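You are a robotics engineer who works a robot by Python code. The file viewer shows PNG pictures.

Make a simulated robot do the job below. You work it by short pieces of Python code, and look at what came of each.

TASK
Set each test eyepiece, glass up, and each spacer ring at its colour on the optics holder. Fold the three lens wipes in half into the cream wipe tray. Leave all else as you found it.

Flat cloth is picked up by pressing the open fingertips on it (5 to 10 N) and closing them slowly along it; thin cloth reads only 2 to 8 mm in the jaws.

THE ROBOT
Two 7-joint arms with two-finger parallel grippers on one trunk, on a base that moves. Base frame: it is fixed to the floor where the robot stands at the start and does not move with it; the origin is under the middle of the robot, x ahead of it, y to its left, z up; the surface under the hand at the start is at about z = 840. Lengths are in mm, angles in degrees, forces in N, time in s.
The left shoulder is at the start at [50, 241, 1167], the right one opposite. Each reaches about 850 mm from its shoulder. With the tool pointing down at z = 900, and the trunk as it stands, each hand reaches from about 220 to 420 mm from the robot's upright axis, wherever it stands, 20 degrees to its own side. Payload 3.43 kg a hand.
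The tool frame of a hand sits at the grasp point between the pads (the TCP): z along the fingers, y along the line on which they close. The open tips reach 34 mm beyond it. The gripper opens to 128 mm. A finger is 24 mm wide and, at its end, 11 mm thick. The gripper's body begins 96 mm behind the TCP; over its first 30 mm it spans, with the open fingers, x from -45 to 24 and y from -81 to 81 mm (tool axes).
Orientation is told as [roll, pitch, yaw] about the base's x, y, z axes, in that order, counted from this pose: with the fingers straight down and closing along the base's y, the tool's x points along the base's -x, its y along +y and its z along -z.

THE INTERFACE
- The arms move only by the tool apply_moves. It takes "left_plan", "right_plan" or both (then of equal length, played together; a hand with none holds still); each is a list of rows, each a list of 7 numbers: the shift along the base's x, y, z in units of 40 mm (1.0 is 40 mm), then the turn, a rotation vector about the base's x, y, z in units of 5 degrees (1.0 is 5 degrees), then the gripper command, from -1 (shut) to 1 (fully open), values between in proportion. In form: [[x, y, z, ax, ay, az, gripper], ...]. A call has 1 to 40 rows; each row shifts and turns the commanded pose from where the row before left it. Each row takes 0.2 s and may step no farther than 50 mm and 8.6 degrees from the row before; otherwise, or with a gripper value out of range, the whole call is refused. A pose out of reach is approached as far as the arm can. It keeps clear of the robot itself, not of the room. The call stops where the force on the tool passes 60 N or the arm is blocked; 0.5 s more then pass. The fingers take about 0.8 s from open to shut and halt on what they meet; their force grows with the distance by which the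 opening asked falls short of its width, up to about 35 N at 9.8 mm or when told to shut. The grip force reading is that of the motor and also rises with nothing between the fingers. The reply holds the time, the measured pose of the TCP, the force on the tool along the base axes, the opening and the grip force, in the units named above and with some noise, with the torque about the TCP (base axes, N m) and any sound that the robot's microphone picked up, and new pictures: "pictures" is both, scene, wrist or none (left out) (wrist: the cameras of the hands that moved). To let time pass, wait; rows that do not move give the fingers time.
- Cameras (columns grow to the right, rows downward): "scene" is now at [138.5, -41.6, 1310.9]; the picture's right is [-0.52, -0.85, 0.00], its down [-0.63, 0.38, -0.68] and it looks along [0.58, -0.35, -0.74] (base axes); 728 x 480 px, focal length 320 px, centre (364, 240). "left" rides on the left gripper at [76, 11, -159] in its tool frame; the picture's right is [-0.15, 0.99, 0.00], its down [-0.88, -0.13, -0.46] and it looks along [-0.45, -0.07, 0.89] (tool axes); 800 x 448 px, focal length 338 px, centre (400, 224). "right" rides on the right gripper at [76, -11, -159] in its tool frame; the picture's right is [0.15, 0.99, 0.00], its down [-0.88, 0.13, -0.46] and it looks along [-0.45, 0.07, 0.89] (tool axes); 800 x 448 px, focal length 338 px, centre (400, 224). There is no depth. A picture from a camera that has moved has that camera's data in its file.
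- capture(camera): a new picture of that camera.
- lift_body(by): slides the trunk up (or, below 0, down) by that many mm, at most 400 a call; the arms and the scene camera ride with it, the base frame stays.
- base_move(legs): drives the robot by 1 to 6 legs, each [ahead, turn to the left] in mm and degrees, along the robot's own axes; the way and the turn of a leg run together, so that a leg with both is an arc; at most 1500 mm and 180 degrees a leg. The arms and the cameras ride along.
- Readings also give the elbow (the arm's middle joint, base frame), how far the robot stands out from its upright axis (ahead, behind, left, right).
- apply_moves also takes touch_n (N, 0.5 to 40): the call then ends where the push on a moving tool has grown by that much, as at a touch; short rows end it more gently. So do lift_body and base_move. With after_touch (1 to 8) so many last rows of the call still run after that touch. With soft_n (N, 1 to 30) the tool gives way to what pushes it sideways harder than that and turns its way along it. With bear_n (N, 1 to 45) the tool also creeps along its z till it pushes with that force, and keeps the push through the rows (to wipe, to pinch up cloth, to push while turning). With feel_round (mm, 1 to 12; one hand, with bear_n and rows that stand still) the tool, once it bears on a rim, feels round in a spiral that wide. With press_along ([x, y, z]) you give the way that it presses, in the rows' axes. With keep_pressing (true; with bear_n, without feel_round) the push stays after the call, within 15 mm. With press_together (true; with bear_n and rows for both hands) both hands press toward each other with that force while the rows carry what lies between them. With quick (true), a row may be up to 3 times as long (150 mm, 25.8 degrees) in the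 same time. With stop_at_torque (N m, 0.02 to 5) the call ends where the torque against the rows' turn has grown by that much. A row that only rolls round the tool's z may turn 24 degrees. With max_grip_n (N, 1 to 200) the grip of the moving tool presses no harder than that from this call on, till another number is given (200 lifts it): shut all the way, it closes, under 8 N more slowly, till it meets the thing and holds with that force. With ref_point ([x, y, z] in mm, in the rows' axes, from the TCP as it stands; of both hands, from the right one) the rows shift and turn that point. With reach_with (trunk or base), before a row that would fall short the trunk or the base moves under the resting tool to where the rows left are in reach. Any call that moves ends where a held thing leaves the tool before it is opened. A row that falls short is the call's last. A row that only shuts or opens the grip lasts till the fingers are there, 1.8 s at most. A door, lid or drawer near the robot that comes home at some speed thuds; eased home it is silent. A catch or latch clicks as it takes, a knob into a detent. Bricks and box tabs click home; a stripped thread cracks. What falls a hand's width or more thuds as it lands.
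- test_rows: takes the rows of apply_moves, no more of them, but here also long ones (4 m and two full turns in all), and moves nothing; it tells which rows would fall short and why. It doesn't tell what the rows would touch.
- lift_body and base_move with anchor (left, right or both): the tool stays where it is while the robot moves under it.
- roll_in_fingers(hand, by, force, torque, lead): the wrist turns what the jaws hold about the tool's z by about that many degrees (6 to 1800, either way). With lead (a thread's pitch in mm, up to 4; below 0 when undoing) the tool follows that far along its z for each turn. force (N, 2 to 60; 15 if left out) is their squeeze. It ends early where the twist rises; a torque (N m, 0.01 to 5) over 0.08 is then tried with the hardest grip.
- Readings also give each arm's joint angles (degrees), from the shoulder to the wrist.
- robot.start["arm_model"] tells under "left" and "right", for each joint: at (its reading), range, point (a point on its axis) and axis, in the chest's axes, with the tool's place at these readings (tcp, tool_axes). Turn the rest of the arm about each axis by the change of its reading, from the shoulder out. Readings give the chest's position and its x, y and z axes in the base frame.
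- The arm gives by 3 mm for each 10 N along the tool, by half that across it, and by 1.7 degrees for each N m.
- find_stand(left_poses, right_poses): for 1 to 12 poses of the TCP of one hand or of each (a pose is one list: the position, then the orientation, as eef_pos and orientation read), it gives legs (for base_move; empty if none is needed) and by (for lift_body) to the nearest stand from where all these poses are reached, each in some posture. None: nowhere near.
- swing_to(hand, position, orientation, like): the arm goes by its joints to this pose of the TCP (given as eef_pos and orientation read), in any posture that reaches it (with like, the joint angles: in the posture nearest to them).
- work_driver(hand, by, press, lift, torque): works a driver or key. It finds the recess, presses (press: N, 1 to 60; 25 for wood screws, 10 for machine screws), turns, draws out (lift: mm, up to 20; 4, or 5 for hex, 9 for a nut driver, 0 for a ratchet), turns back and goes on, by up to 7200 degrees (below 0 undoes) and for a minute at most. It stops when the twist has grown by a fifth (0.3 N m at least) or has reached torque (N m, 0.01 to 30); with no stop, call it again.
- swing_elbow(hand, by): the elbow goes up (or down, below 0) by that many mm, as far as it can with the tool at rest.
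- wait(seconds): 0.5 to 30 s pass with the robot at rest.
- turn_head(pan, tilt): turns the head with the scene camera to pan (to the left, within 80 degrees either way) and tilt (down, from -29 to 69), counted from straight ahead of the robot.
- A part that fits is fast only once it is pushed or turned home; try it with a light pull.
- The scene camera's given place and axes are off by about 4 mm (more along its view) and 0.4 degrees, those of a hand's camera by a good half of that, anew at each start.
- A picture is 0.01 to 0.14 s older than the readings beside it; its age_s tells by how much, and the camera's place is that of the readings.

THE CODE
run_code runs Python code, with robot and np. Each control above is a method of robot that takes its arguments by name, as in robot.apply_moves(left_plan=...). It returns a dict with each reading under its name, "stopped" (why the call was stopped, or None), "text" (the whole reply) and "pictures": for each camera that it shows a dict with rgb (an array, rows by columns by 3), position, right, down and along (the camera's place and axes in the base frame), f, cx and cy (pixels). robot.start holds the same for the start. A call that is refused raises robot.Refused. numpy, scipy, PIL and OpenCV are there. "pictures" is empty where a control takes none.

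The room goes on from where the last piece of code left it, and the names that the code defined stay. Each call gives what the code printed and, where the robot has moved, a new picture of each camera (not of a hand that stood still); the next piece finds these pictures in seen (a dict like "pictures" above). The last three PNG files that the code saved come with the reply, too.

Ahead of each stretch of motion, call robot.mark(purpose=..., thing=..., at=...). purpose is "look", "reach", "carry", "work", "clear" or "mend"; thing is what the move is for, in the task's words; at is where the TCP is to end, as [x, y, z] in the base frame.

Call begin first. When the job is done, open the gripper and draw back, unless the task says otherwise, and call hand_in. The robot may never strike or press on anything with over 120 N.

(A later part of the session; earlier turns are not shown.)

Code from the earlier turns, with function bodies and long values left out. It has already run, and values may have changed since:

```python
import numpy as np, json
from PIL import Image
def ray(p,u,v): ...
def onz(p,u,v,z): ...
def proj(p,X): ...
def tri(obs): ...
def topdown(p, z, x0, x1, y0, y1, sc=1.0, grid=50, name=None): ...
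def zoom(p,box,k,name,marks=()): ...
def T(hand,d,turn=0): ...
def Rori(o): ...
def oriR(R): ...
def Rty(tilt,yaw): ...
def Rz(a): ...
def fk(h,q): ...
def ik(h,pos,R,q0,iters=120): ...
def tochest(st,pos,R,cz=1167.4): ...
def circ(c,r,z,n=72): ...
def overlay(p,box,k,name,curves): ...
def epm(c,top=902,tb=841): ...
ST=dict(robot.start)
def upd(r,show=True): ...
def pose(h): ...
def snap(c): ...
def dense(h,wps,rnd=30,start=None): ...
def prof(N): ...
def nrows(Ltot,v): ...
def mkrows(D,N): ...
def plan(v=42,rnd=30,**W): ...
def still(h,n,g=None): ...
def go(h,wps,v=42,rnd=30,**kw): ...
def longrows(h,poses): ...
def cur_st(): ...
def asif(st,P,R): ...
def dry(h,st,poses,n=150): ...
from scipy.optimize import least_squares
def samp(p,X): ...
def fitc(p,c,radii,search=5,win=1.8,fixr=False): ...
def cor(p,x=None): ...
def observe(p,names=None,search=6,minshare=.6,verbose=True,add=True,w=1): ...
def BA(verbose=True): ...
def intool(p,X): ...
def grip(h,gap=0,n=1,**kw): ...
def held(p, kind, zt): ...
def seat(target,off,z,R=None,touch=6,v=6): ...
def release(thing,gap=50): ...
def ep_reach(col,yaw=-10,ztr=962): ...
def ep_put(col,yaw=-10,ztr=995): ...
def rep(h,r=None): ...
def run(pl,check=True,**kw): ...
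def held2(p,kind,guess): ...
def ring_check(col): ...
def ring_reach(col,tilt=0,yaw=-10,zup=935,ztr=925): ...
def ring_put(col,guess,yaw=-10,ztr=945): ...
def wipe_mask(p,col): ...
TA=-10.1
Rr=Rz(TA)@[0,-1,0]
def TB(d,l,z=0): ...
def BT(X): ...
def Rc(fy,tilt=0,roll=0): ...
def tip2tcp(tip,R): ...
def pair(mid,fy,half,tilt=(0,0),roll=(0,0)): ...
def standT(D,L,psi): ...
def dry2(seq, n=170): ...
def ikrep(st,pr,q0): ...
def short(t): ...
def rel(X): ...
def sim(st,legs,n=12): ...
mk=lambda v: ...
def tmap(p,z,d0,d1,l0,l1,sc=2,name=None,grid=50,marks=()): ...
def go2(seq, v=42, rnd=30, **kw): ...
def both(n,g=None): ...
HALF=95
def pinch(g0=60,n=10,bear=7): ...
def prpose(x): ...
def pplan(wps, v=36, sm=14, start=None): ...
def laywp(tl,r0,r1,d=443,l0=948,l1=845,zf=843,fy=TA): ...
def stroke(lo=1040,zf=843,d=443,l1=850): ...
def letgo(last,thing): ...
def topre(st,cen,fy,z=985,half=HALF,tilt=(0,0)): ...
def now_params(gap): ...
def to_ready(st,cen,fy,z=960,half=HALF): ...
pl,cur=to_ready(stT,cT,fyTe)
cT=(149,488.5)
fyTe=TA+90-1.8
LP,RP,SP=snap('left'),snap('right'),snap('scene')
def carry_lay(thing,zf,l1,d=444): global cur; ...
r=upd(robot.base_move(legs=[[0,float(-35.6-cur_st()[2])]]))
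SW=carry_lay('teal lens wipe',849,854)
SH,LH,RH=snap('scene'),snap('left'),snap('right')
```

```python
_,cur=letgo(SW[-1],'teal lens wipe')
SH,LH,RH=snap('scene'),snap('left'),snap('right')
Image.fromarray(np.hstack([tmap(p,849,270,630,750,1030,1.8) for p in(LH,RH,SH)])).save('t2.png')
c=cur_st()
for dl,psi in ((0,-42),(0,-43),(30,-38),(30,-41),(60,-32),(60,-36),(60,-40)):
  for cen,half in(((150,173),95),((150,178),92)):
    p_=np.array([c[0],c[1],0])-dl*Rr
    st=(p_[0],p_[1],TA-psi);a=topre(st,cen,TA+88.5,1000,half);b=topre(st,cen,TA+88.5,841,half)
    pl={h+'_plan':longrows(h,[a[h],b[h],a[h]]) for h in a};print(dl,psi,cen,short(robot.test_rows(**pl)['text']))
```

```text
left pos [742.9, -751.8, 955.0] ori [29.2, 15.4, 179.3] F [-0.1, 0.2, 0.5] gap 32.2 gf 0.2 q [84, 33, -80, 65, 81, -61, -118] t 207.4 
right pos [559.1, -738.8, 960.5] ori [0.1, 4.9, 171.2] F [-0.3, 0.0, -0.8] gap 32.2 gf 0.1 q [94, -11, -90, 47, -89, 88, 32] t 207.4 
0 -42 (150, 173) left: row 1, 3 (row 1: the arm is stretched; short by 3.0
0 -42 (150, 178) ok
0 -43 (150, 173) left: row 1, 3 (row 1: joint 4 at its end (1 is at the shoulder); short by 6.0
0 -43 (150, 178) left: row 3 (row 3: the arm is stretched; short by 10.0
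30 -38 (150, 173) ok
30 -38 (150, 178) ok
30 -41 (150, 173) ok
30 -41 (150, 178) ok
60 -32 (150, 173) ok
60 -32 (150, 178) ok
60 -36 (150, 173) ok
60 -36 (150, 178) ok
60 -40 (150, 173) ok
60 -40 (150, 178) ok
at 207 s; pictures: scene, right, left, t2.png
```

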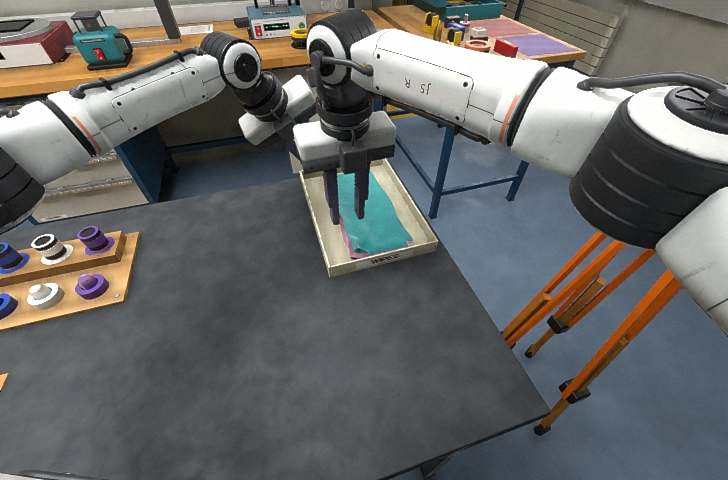

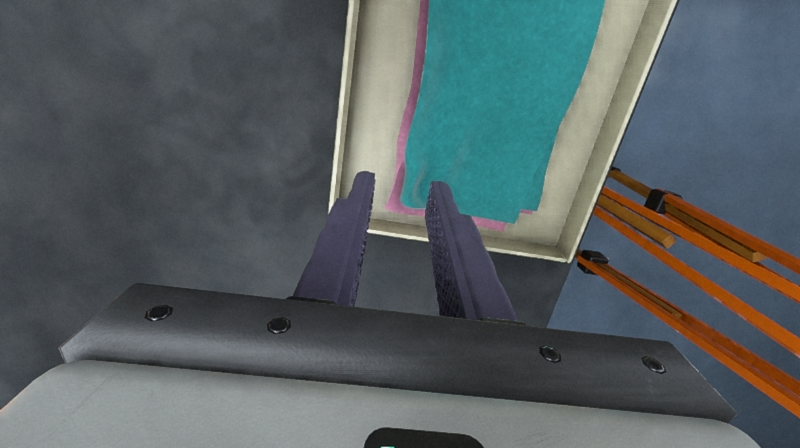

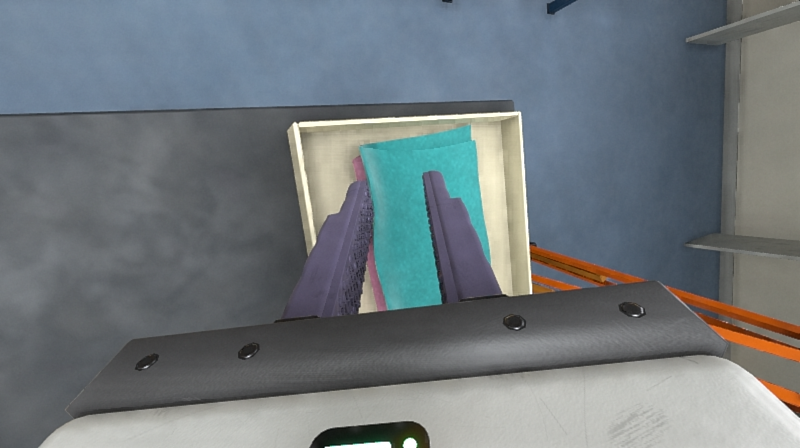

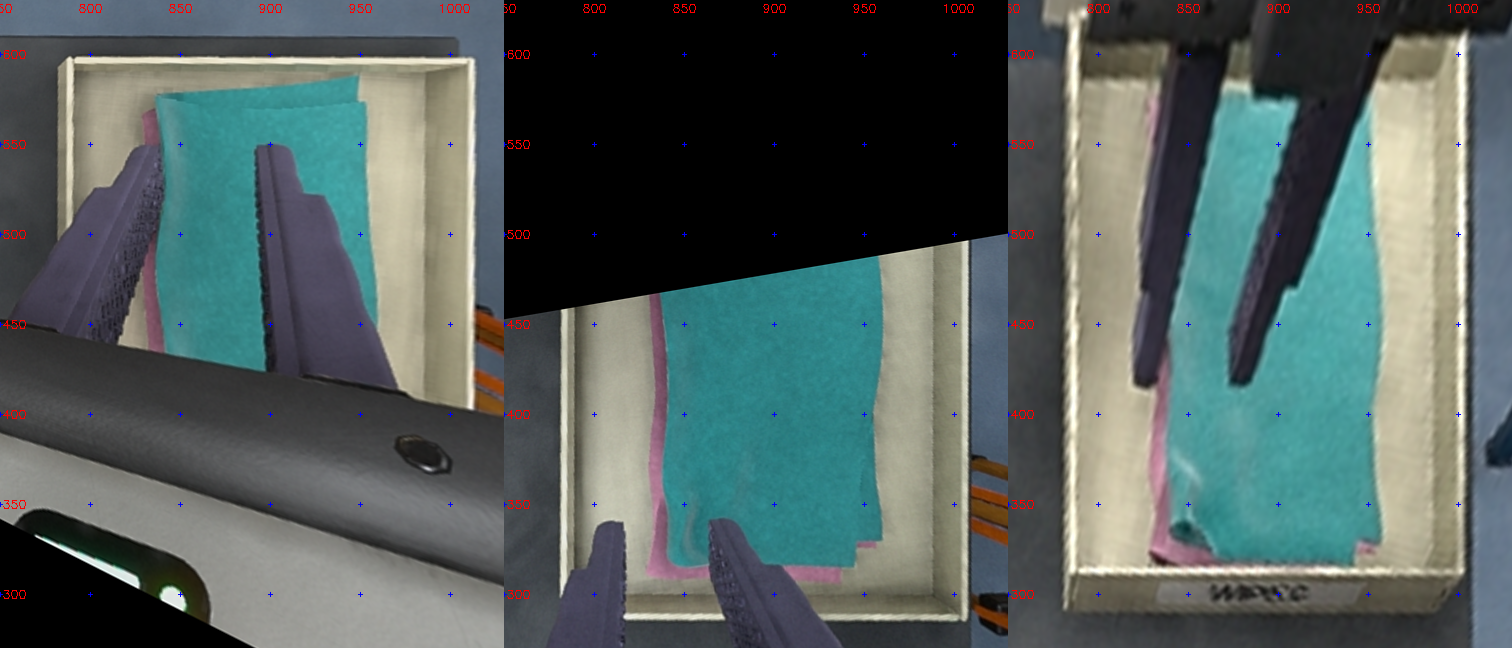

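```python
cO=(150.5,172);fyO=TA+90-1.4
legsO=[[-60,0],[0,66],[60,0]];stB_=cur_st();stO=tuple(sim(stB_,legsO)[-1]);print(np.round(stO,1),np.round(BT([stO[0],stO[1],0])),TA-stO[2])
a=topre(stO,cO,fyO,1000);b=topre(stO,cO,fyO,841)
print(short(robot.test_rows(**{h+'_plan':longrows(h,[a[h],b[h],a[h]]) for h in a})['text']))
pl,nx=to_ready(stO,cO,fyO,z=965);print(np.round(nx))
robot.mark(purpose='reach',thing='orange lens wipe',at=TB(153,77,876).tolist())
run(pl);cur=nx
r=upd(robot.base_move(legs=legsO));print(r['stopped'],cur_st());rep('left');rep('right')
LP,RP,SP=snap('left'),snap('right'),snap('scene')
Image.fromarray(np.hstack([tmap(p,841.5,-20,320,0,340,1.5) for p in(LP,RP,SP)])).save('t1.png')
```

```text
[  68.4 -433.6   30.3] [-191.  620.] -40.38182274995218
ok
[365. 814. 965.  13.   0.   0.   0.   0.  60.  95.]
left pos [674.4, -702.6, 999.4] ori [-0.5, 0.0, -167.3] F [0.1, 0.4, 0.8] gap 61.3 gf 0.1 q [95, 19, -85, 49, 89, -99, -101] t 209.7 
right pos [488.9, -743.3, 998.5] ori [-0.1, 0.2, -167.5] F [-0.2, 1.5, 1.8] gap 58.2 gf 0.0 q [97, 0, -87, 68, -84, 95, 20] t 209.7 
stopped in leg 3: the robot was blocked (the scanner: something stands in the base's way); the commanded pose is now the measured one (54.7, -441.0, np.float64(31.164207421001368))
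left pos [481.6, 39.2, 999.4] ori [-0.5, 0.0, -100.4] F [-0.7, 0.7, 1.3] gap 61.3 gf 0.0 q [95, 19, -85, 49, 89, -99, -101] t 216.6 stopped in leg 3: the robot was blocked (the scanner: something stands
right pos [445.8, -147.3, 998.4] ori [-0.1, 0.2, -100.6] F [-2.8, 0.3, 0.3] gap 58.2 gf 0.0 q [97, 0, -87, 68, -84, 95, 20] t 216.6 stopped in leg 3: the robot was blocked (the scanner: something stands
at 217 s; pictures: scene, right, left, t1.png
```

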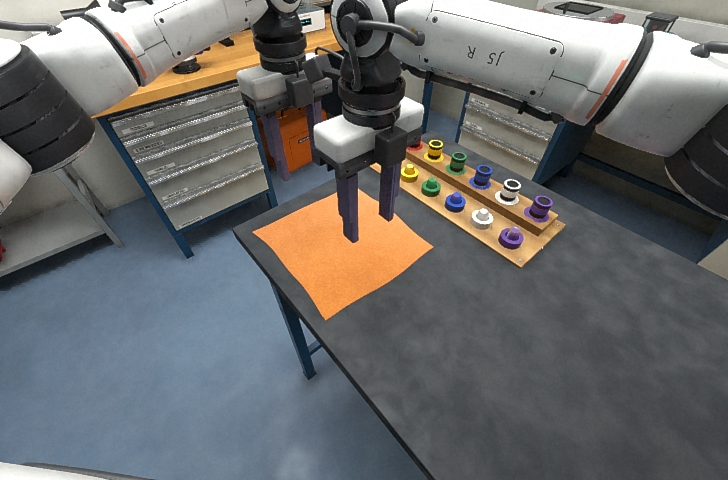

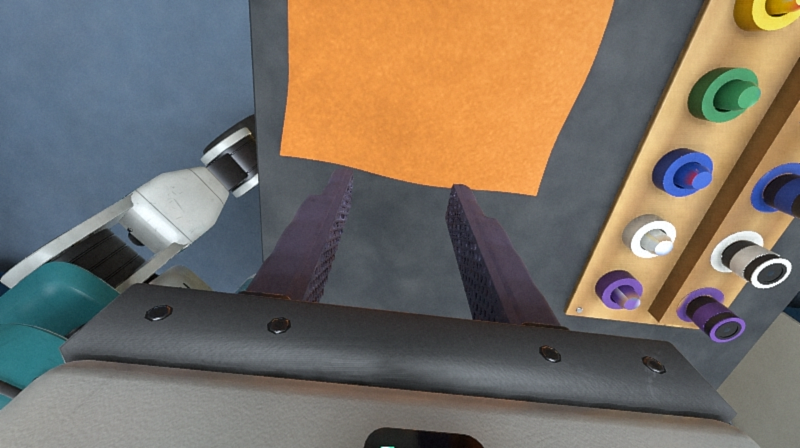

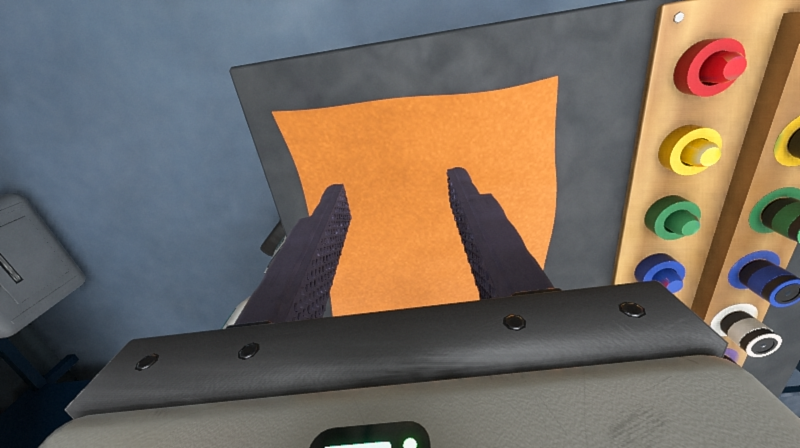

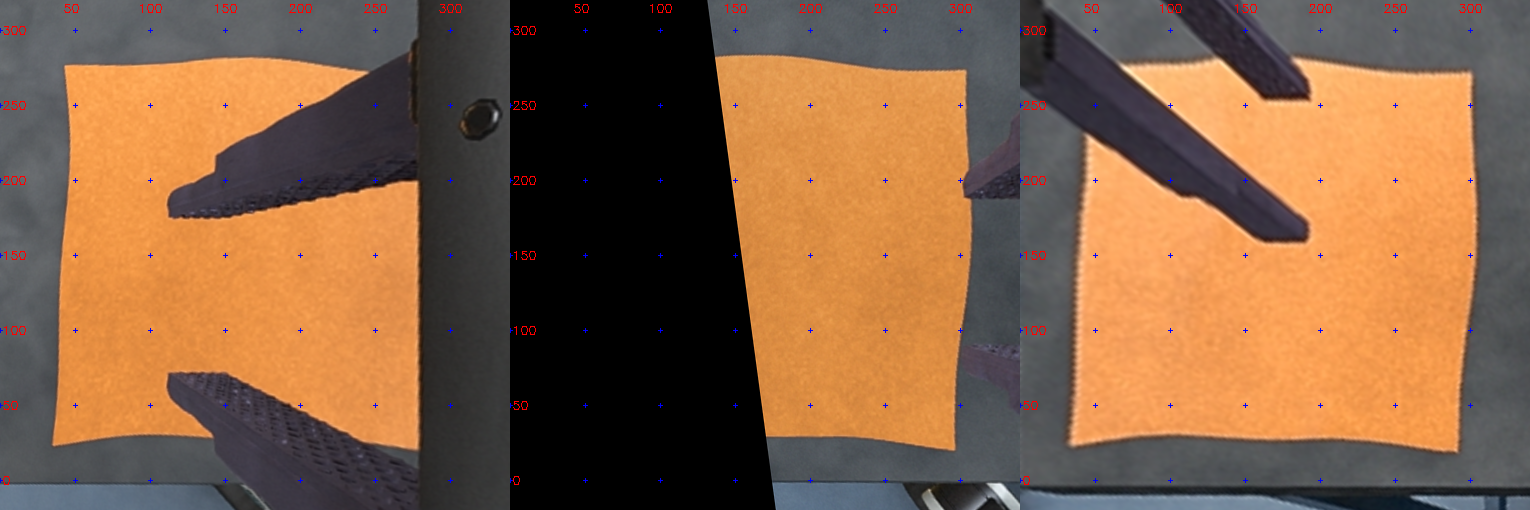

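```python
print(np.round(BT([*cur_st()[:2],0])))
t=robot.test_rows(**plan(v=35,**{h:[(*pair(TB(*cO,z),fyO,HALF)[h],60) for z in(885,841,900,995)] for h in('left','right')}))['text'];print(t);assert 'every row' in t
go2([(pair(TB(*cO,885),fyO,HALF),60),(pair(TB(*cO,844),fyO,HALF),60)],v=35)
run(both(4),check=False,bear_n=7)
robot.mark(purpose='work',thing='orange lens wipe',at=ST['left_eef_pos'])
pinch(n=10,bear=7)
LP,RP,SP=snap('left'),snap('right'),snap('scene')
Image.fromarray(np.hstack([tmap(p,841.5,-20,320,0,340,1.5) for p in(LP,RP,SP)])).save('t1.png')
```

```text
[-203.  629.]
every row is in reach
left pos [502.3, 40.5, 877.9] ori [0.2, 0.0, -101.5] F [-0.3, 0.5, 1.1] gap 61.3 gf 0.1 q [84, 14, -85, 40, 84, -87, -106] t 218.0 
right pos [464.1, -146.0, 877.2] ori [-0.1, 0.1, -101.4] F [-1.6, 0.2, 0.8] gap 58.2 gf 0.0 q [86, 0, -94, 65, -92, 84, 18] t 218.0 
['stops so far: 1']
left pos [501.5, 39.8, 875.5] ori [0.2, 0.2, -101.4] F [0.3, 0.1, 7.0] gap 59.9 gf 0.0 q [83, 14, -85, 40, 83, -87, -106] t 219.3 
right pos [464.2, -146.2, 875.7] ori [0.0, 0.2, -101.4] F [-2.4, 0.1, 6.5] gap 58.2 gf 0.0 q [86, 0, -94, 65, -92, 84, 18] t 219.3 
['stops so far: 1']
left pos [502.1, 39.6, 875.4] ori [0.2, 0.2, -101.6] F [-1.2, -0.4, 7.9] gap 2.5 gf 10.5 q [83, 14, -85, 40, 83, -87, -106] t 228.7 
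right pos [463.8, -145.3, 875.8] ori [-0.3, 0.2, -101.3] F [-3.0, -1.4, 5.2] gap 2.2 gf 34.5 q [86, 0, -94, 65, -92, 84, 17] t 228.7 
['stops so far: 1']
at 229 s; pictures: scene, right, left, t1.png
```

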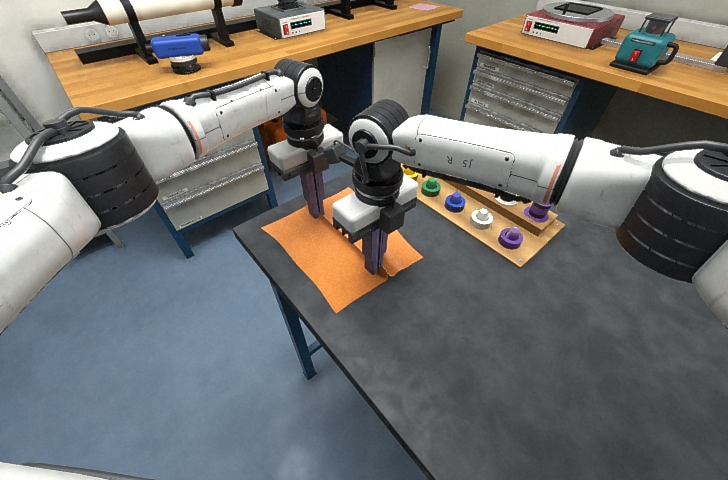

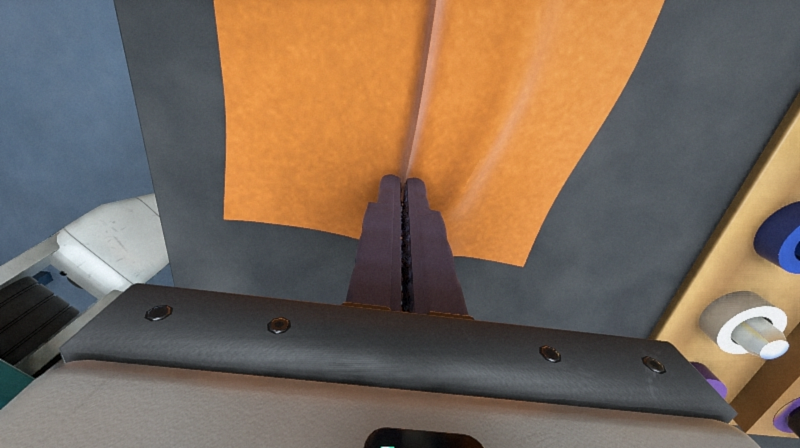

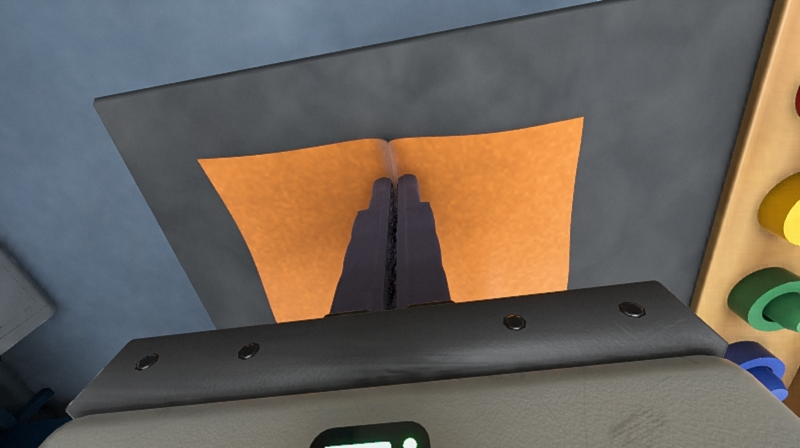

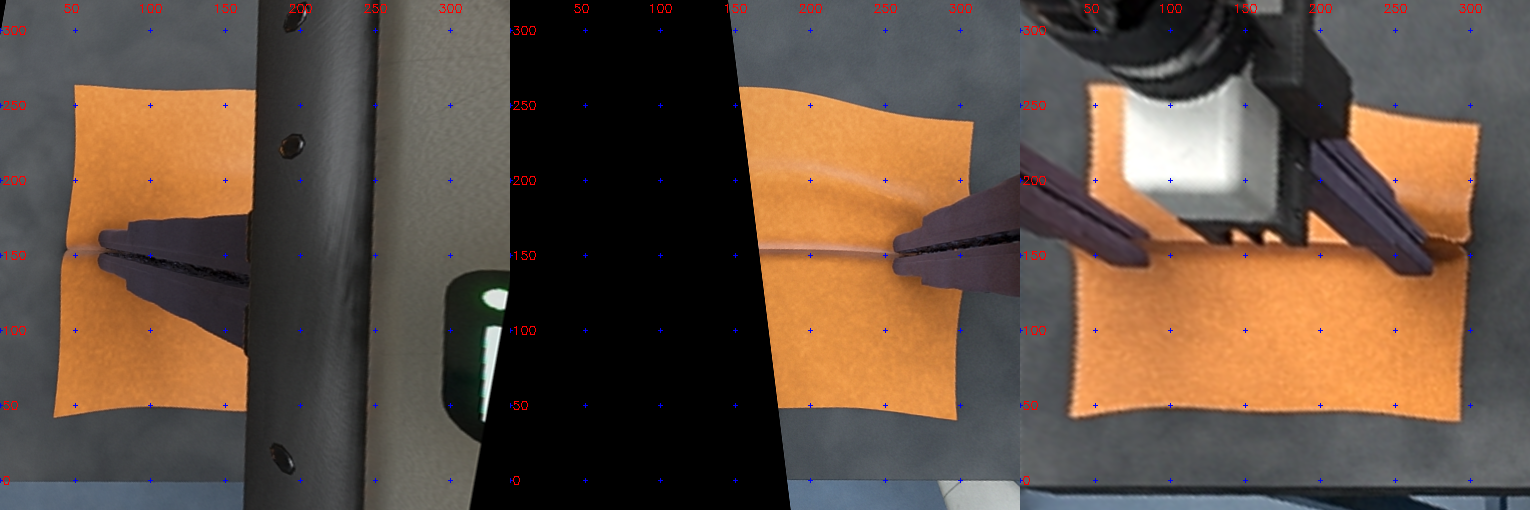

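```python
robot.mark(purpose='work',thing='orange lens wipe',at=TB(153,220,1044).tolist())
a=[*cO,841.5,fyO,0,0,0,0,0,HALF]
run(pplan([a,[*cO,965,fyO,0,0,0,0,0,HALF],[cO[0],cO[1]+145,1012,fyO,0,0,0,0,0,HALF]],v=26,sm=14))
SH=snap('scene');zoom(SH,(200,150,500,400),4,'z1.png')
```

```text
left pos [475.7, -102.2, 1042.4] ori [-0.2, -0.3, -101.7] F [-0.9, -3.1, 0.3] gap 2.5 gf 10.5 q [97, 14, -79, 68, 92, -104, -78] t 231.7 
right pos [438.8, -289.5, 1042.8] ori [0.3, 0.0, -101.8] F [-1.4, 5.1, -0.1] gap 2.2 gf 34.2 q [101, 25, -82, 103, -77, 100, 32] t 231.7 
['stops so far: 1']
at 232 s; pictures: scene, right, left, z1.png
```

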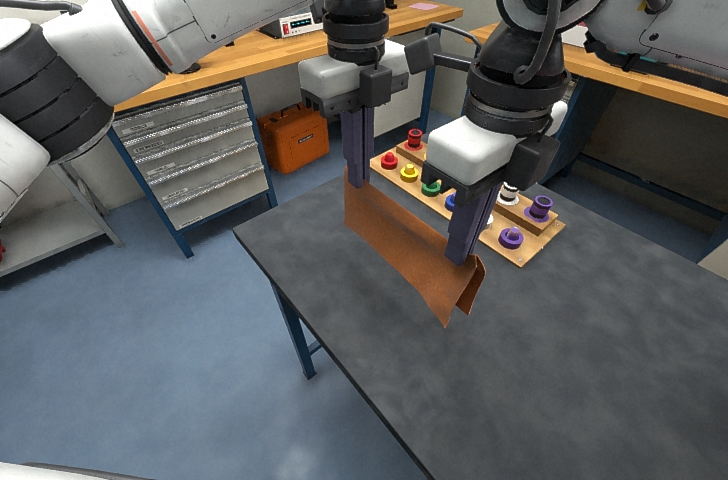

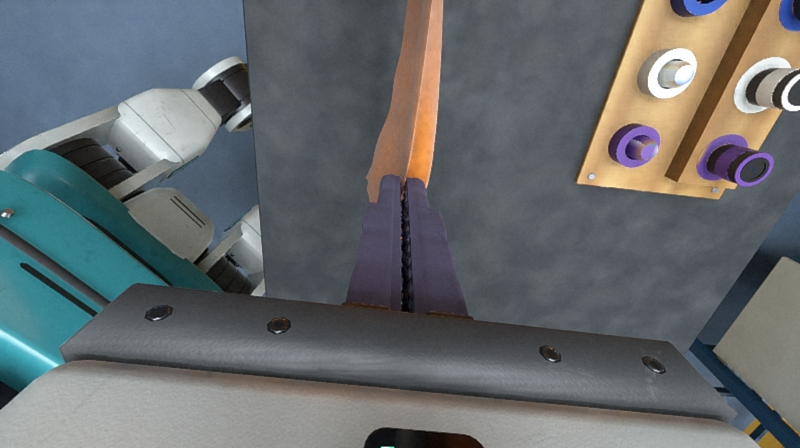

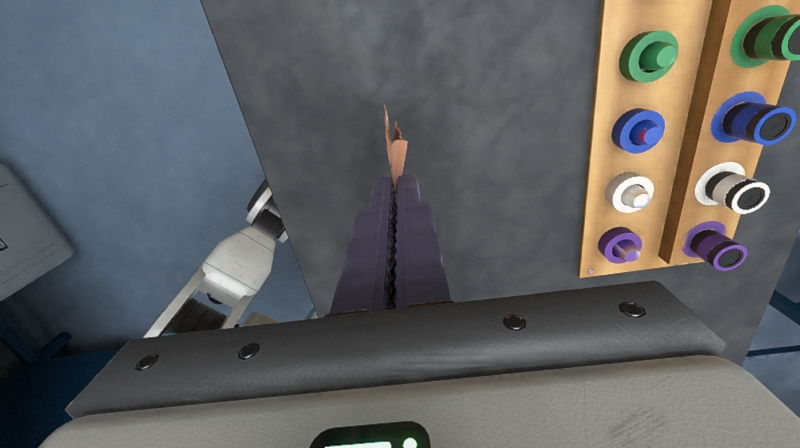

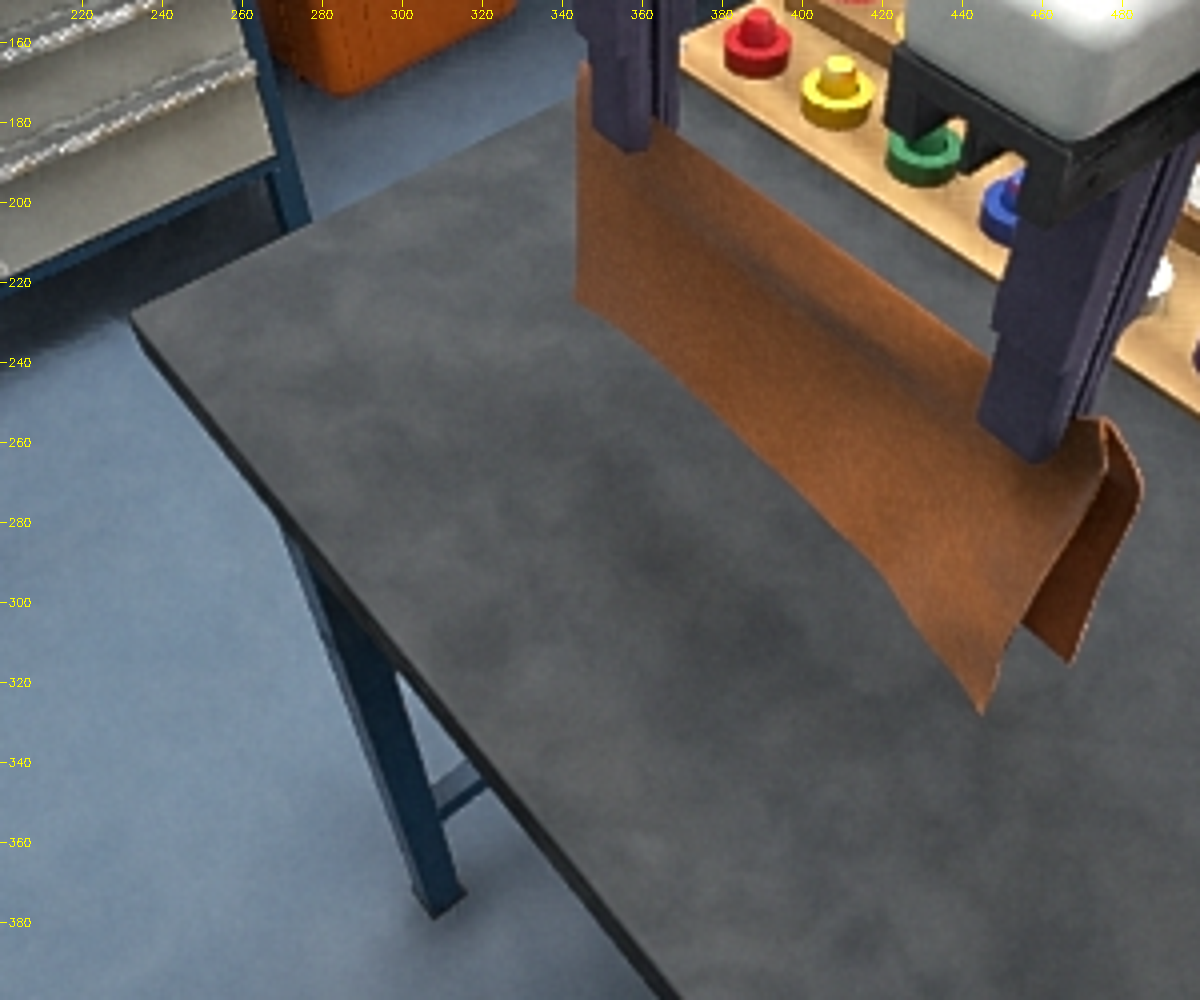

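```python
tgt=standT(186,686,25.5);st0=cur_st()
mk=lambda v:[[v[0],0],[0,tgt[2]-st0[2]],[v[1],0]]
s=least_squares(lambda v:sim(st0,mk(v))[-1,:2]-tgt[:2],[-45,60]);legs=[[round(float(a),1) for a in l] for l in mk(s.x)];print(legs)
robot.mark(purpose='carry',thing='orange lens wipe',at=prpose(stroke(zf=853,l1=856)[-1])['left'][0].tolist())
r=upd(robot.base_move(legs=legs));print(r['stopped'],cur_st(),np.round(BT([*cur_st()[:2],0])));rep('left');rep('right')
cur=[0]*9+[HALF];print(np.round(now_params(0)))
```

```text
[[-47.5, 0.0], [0.0, -66.8], [58.5, 0.0]]
None (62.1, -500.1, np.float64(-35.705528235270904)) [-185.  686.]
left pos [539.0, -754.2, 1041.9] ori [-0.1, -0.4, -168.5] F [-3.2, 0.7, 0.8] gap 2.5 gf 10.3 q [97, 14, -79, 68, 92, -104, -78] t 237.1 
right pos [353.0, -793.8, 1042.3] ori [0.3, -0.1, -168.5] F [3.2, 2.9, 0.8] gap 2.2 gf 35.2 q [101, 25, -82, 102, -78, 100, 32] t 237.1 
[ 240.  889. 1008.   12.    0.    0.    0.    0.    0.   95.]
at 237 s; pictures: scene, right, left
```

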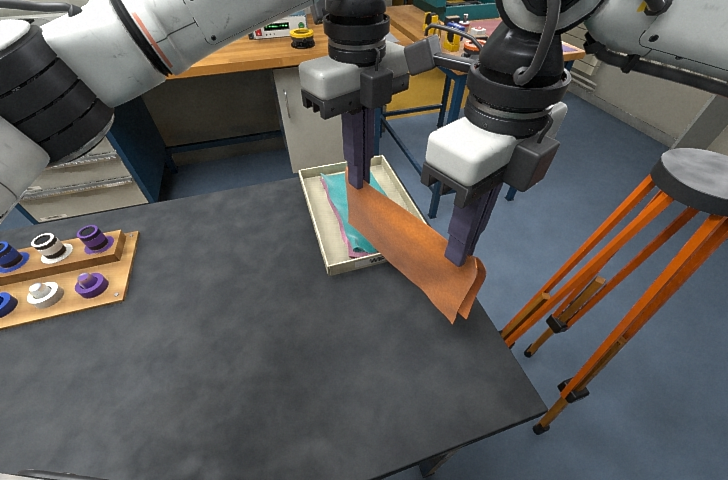

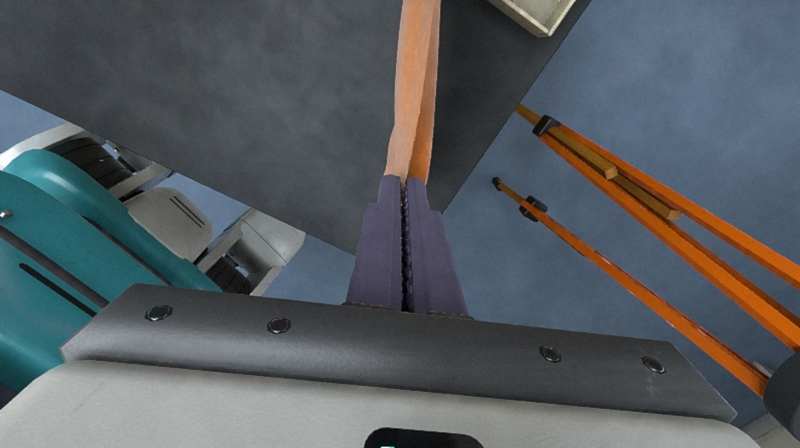

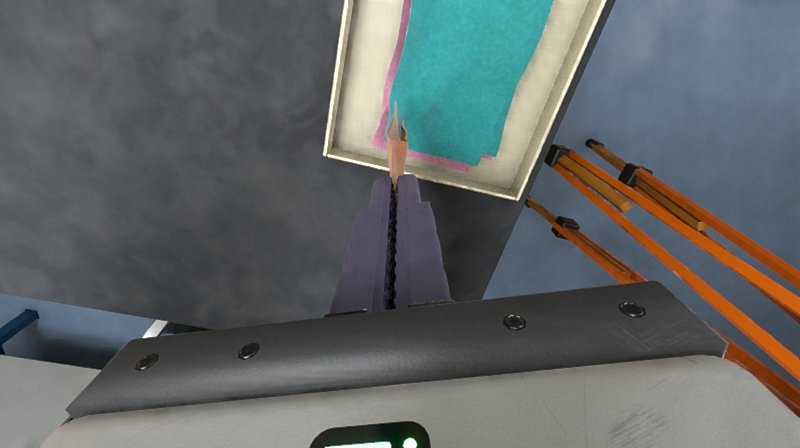

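```python
SW=carry_lay('orange lens wipe',854,854,d=442)
SH,LH,RH=snap('scene'),snap('left'),snap('right')
Image.fromarray(np.hstack([tmap(p,853,270,630,750,1030,1.8) for p in(LH,RH,SH)])).save('t2.png')
```

```text
25
left pos [736.7, -772.4, 899.5] ori [31.3, 14.4, 179.5] F [-3.2, -0.5, 0.5] gap 2.5 gf 10.4 q [75, 29, -74, 60, 77, -57, -121] t 243.7 
right pos [555.5, -753.8, 904.3] ori [10.2, 4.8, 171.6] F [3.8, 0.7, 1.4] gap 2.2 gf 34.4 q [89, -16, -95, 44, -98, 87, 33] t 243.7 
['stops so far: 1']
at 244 s; pictures: scene, right, left, t2.png
```

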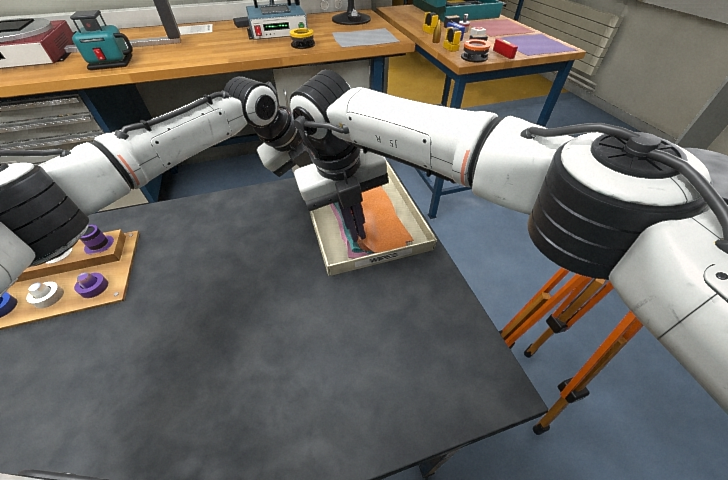

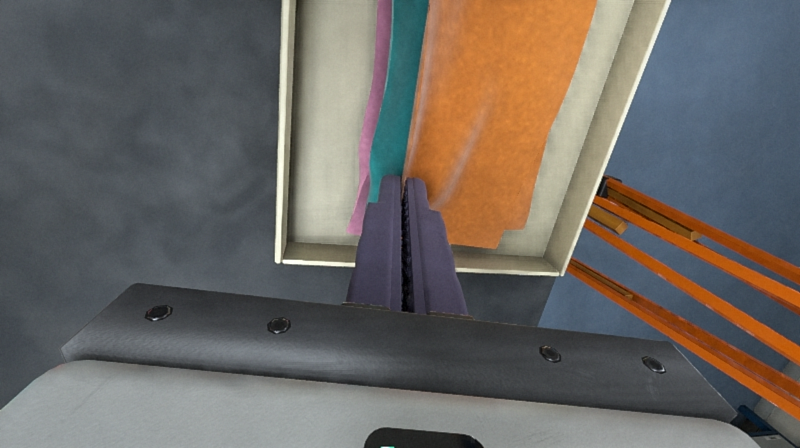

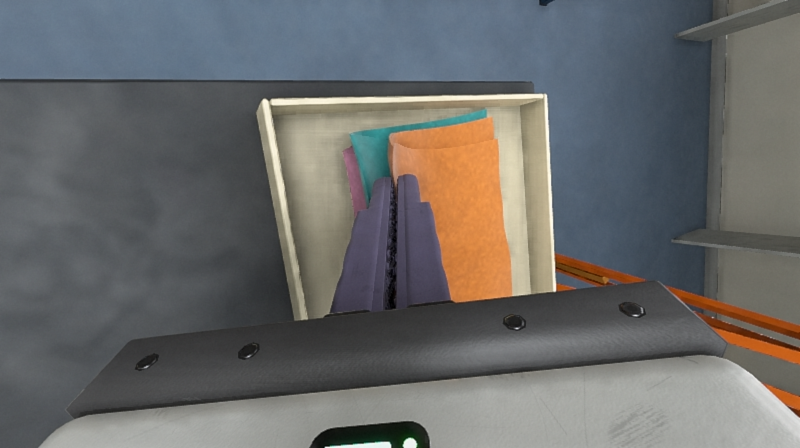

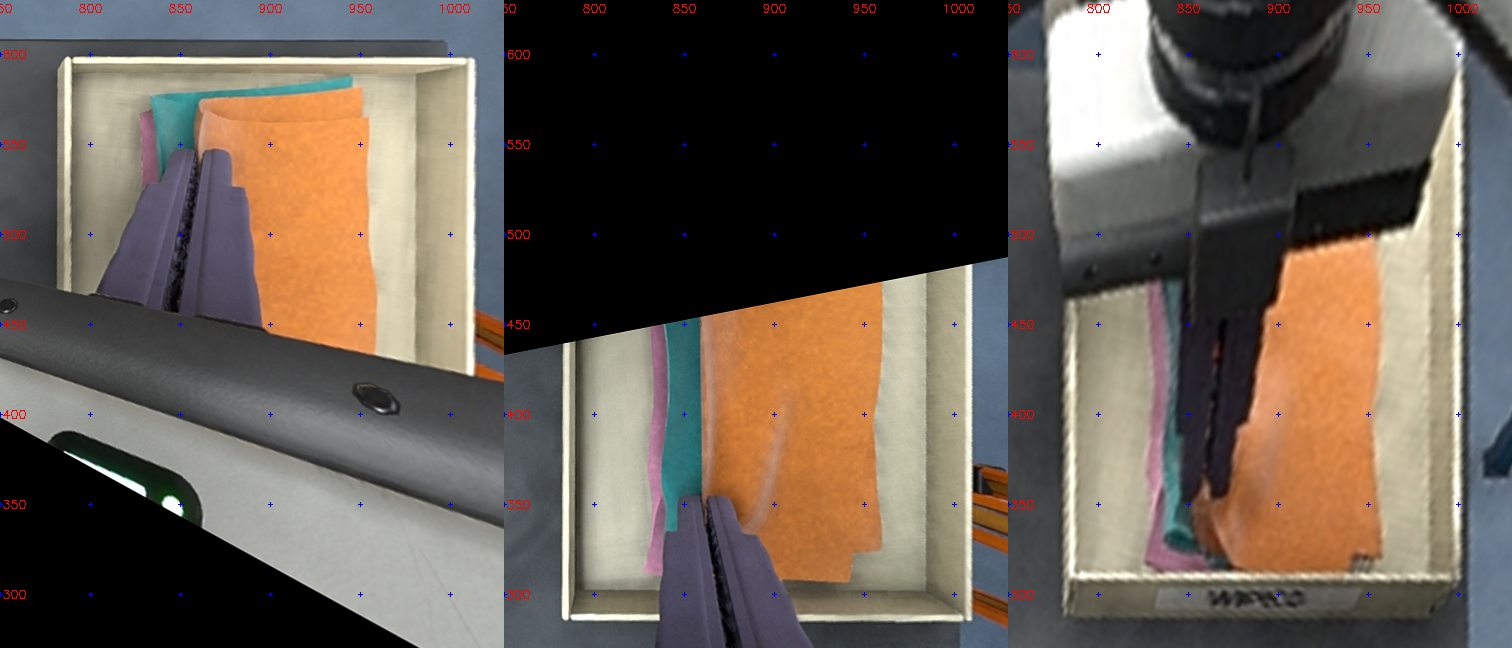

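```python
_,cur=letgo(SW[-1],'orange lens wipe')
LH,RH=snap('left'),snap('right')
pL,RL=pose('left');pR,RR=pose('right')
fl=TB(215,545,1050);fr=TB(130,900,1040)
robot.mark(purpose='clear',thing='orange lens wipe',at=fl.tolist())
run(plan(v=40,left=[(pL*.7+fl*.3+[0,0,35],None,60),(fl,Rty(0,-150),128)],right=[(pR*.7+fr*.3+[0,0,35],None,60),(fr,Rty(0,-160),128)]))
SF=snap('scene')
Image.fromarray(np.hstack([tmap(p,853,270,630,750,1030,1.8) for p in(LH,RH,SF)])).save('t2.png')
zoom(SF,(280,140,460,290),6,'z1.png')
```

```text
left pos [740.6, -752.7, 959.5] ori [28.8, 15.5, 179.1] F [-0.9, -0.8, -0.9] gap 34.4 gf 0.0 q [82, 32, -75, 64, 78, -64, -118] t 246.7 
right pos [556.7, -738.4, 965.6] ori [0.0, 5.4, 170.9] F [-2.1, 0.8, -0.4] gap 34.2 gf 0.1 q [93, -11, -87, 48, -92, 89, 32] t 246.7 
['stops so far: 1']
left pos [481.3, -430.8, 1050.6] ori [0.4, -0.2, -149.7] F [-0.2, 0.2, 0.2] gap 127.7 gf 0.1 q [96, 76, -68, 132, 110, -109, -54] t 249.7 
right pos [334.8, -766.1, 1039.9] ori [-0.1, 0.0, -159.8] F [0.6, 2.4, 1.6] gap 128.0 gf 0.0 q [99, 24, -79, 108, -77, 101, 30] t 249.7 
['stops so far: 1']
at 250 s; pictures: scene, right, left, t2.png, z1.png
```

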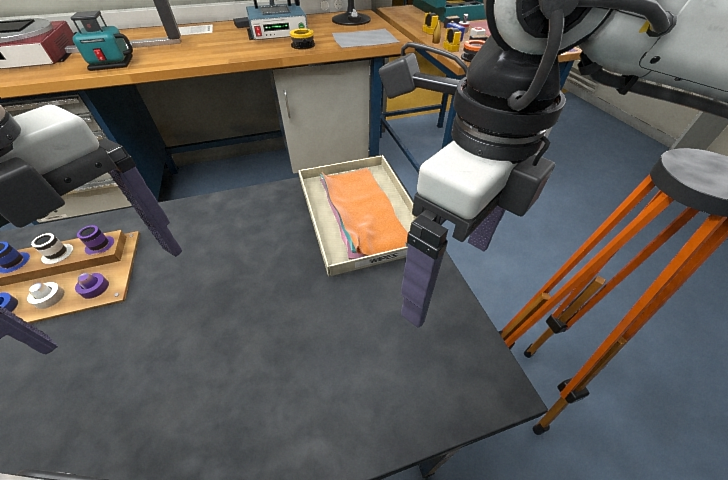

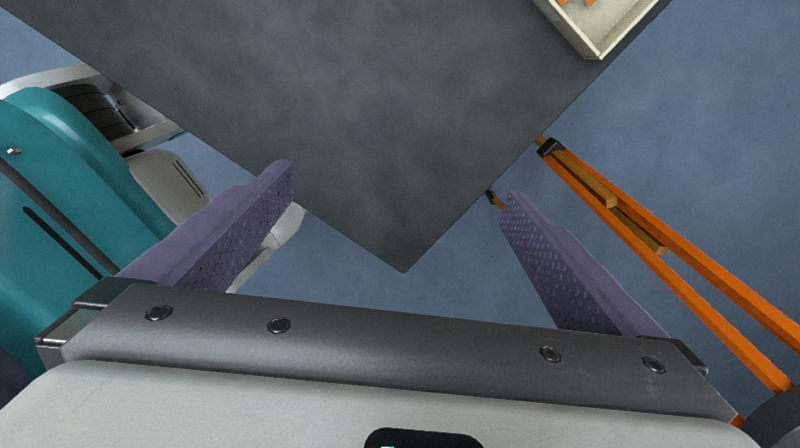

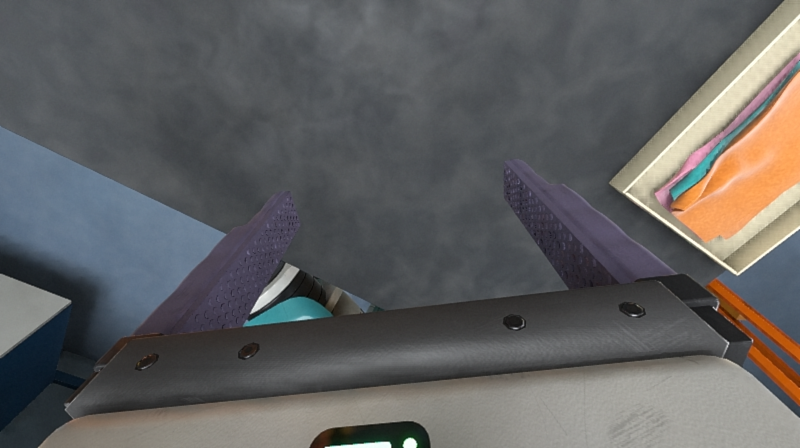

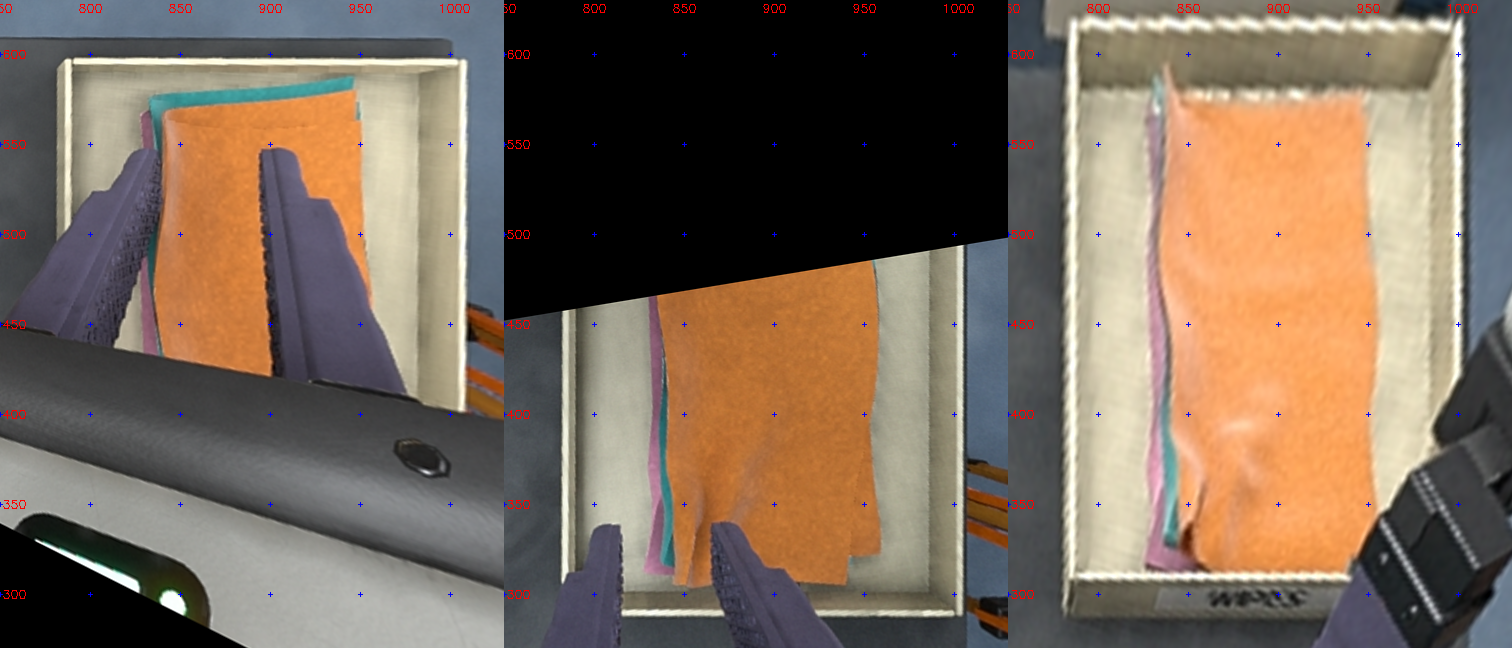

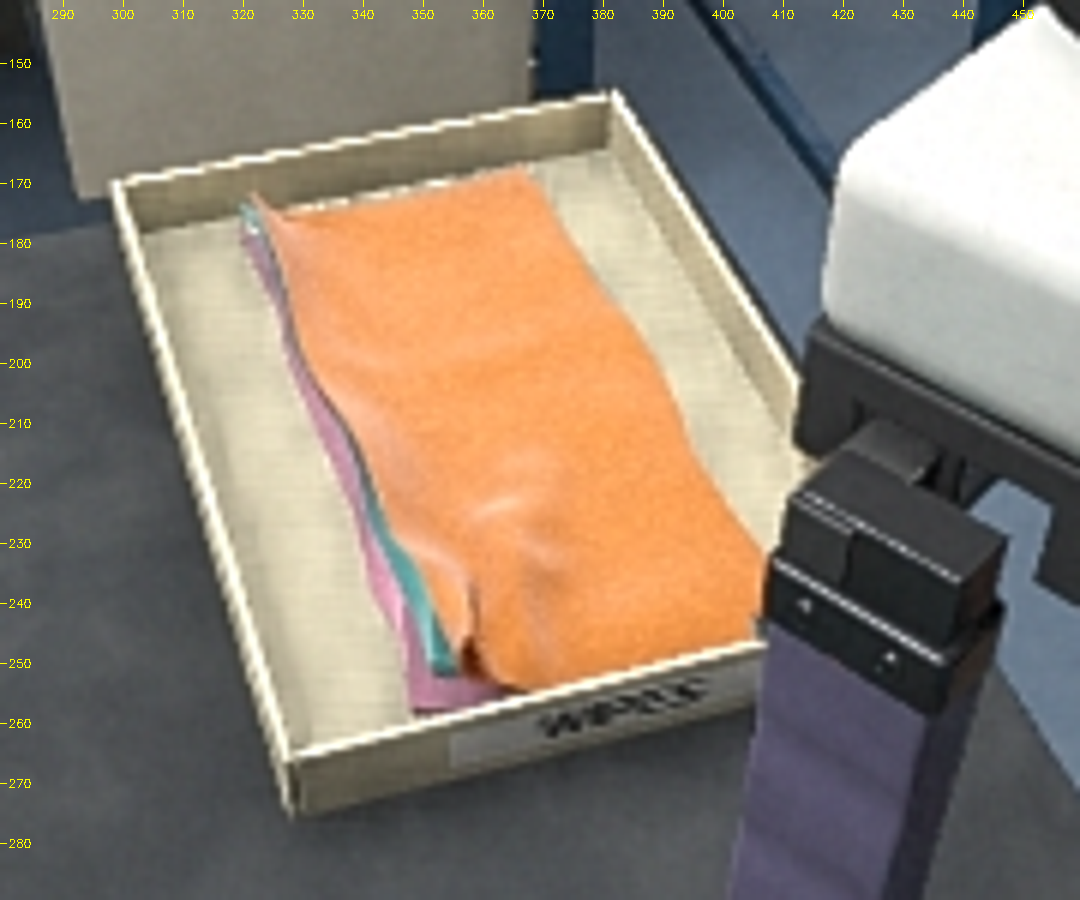

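```python
LF=snap('left');zoom(LF,(620,40,800,280),4,'z1.png');zoom(RH,(360,100,560,260),5,'z2.png')
robot.mark(purpose='look',thing='optics holder',at=ST['left_eef_pos'])
upd(robot.turn_head(pan=45,tilt=42));SE=snap('scene')
```

```text
at 251 s; pictures: scene, z1.png, z2.png
```

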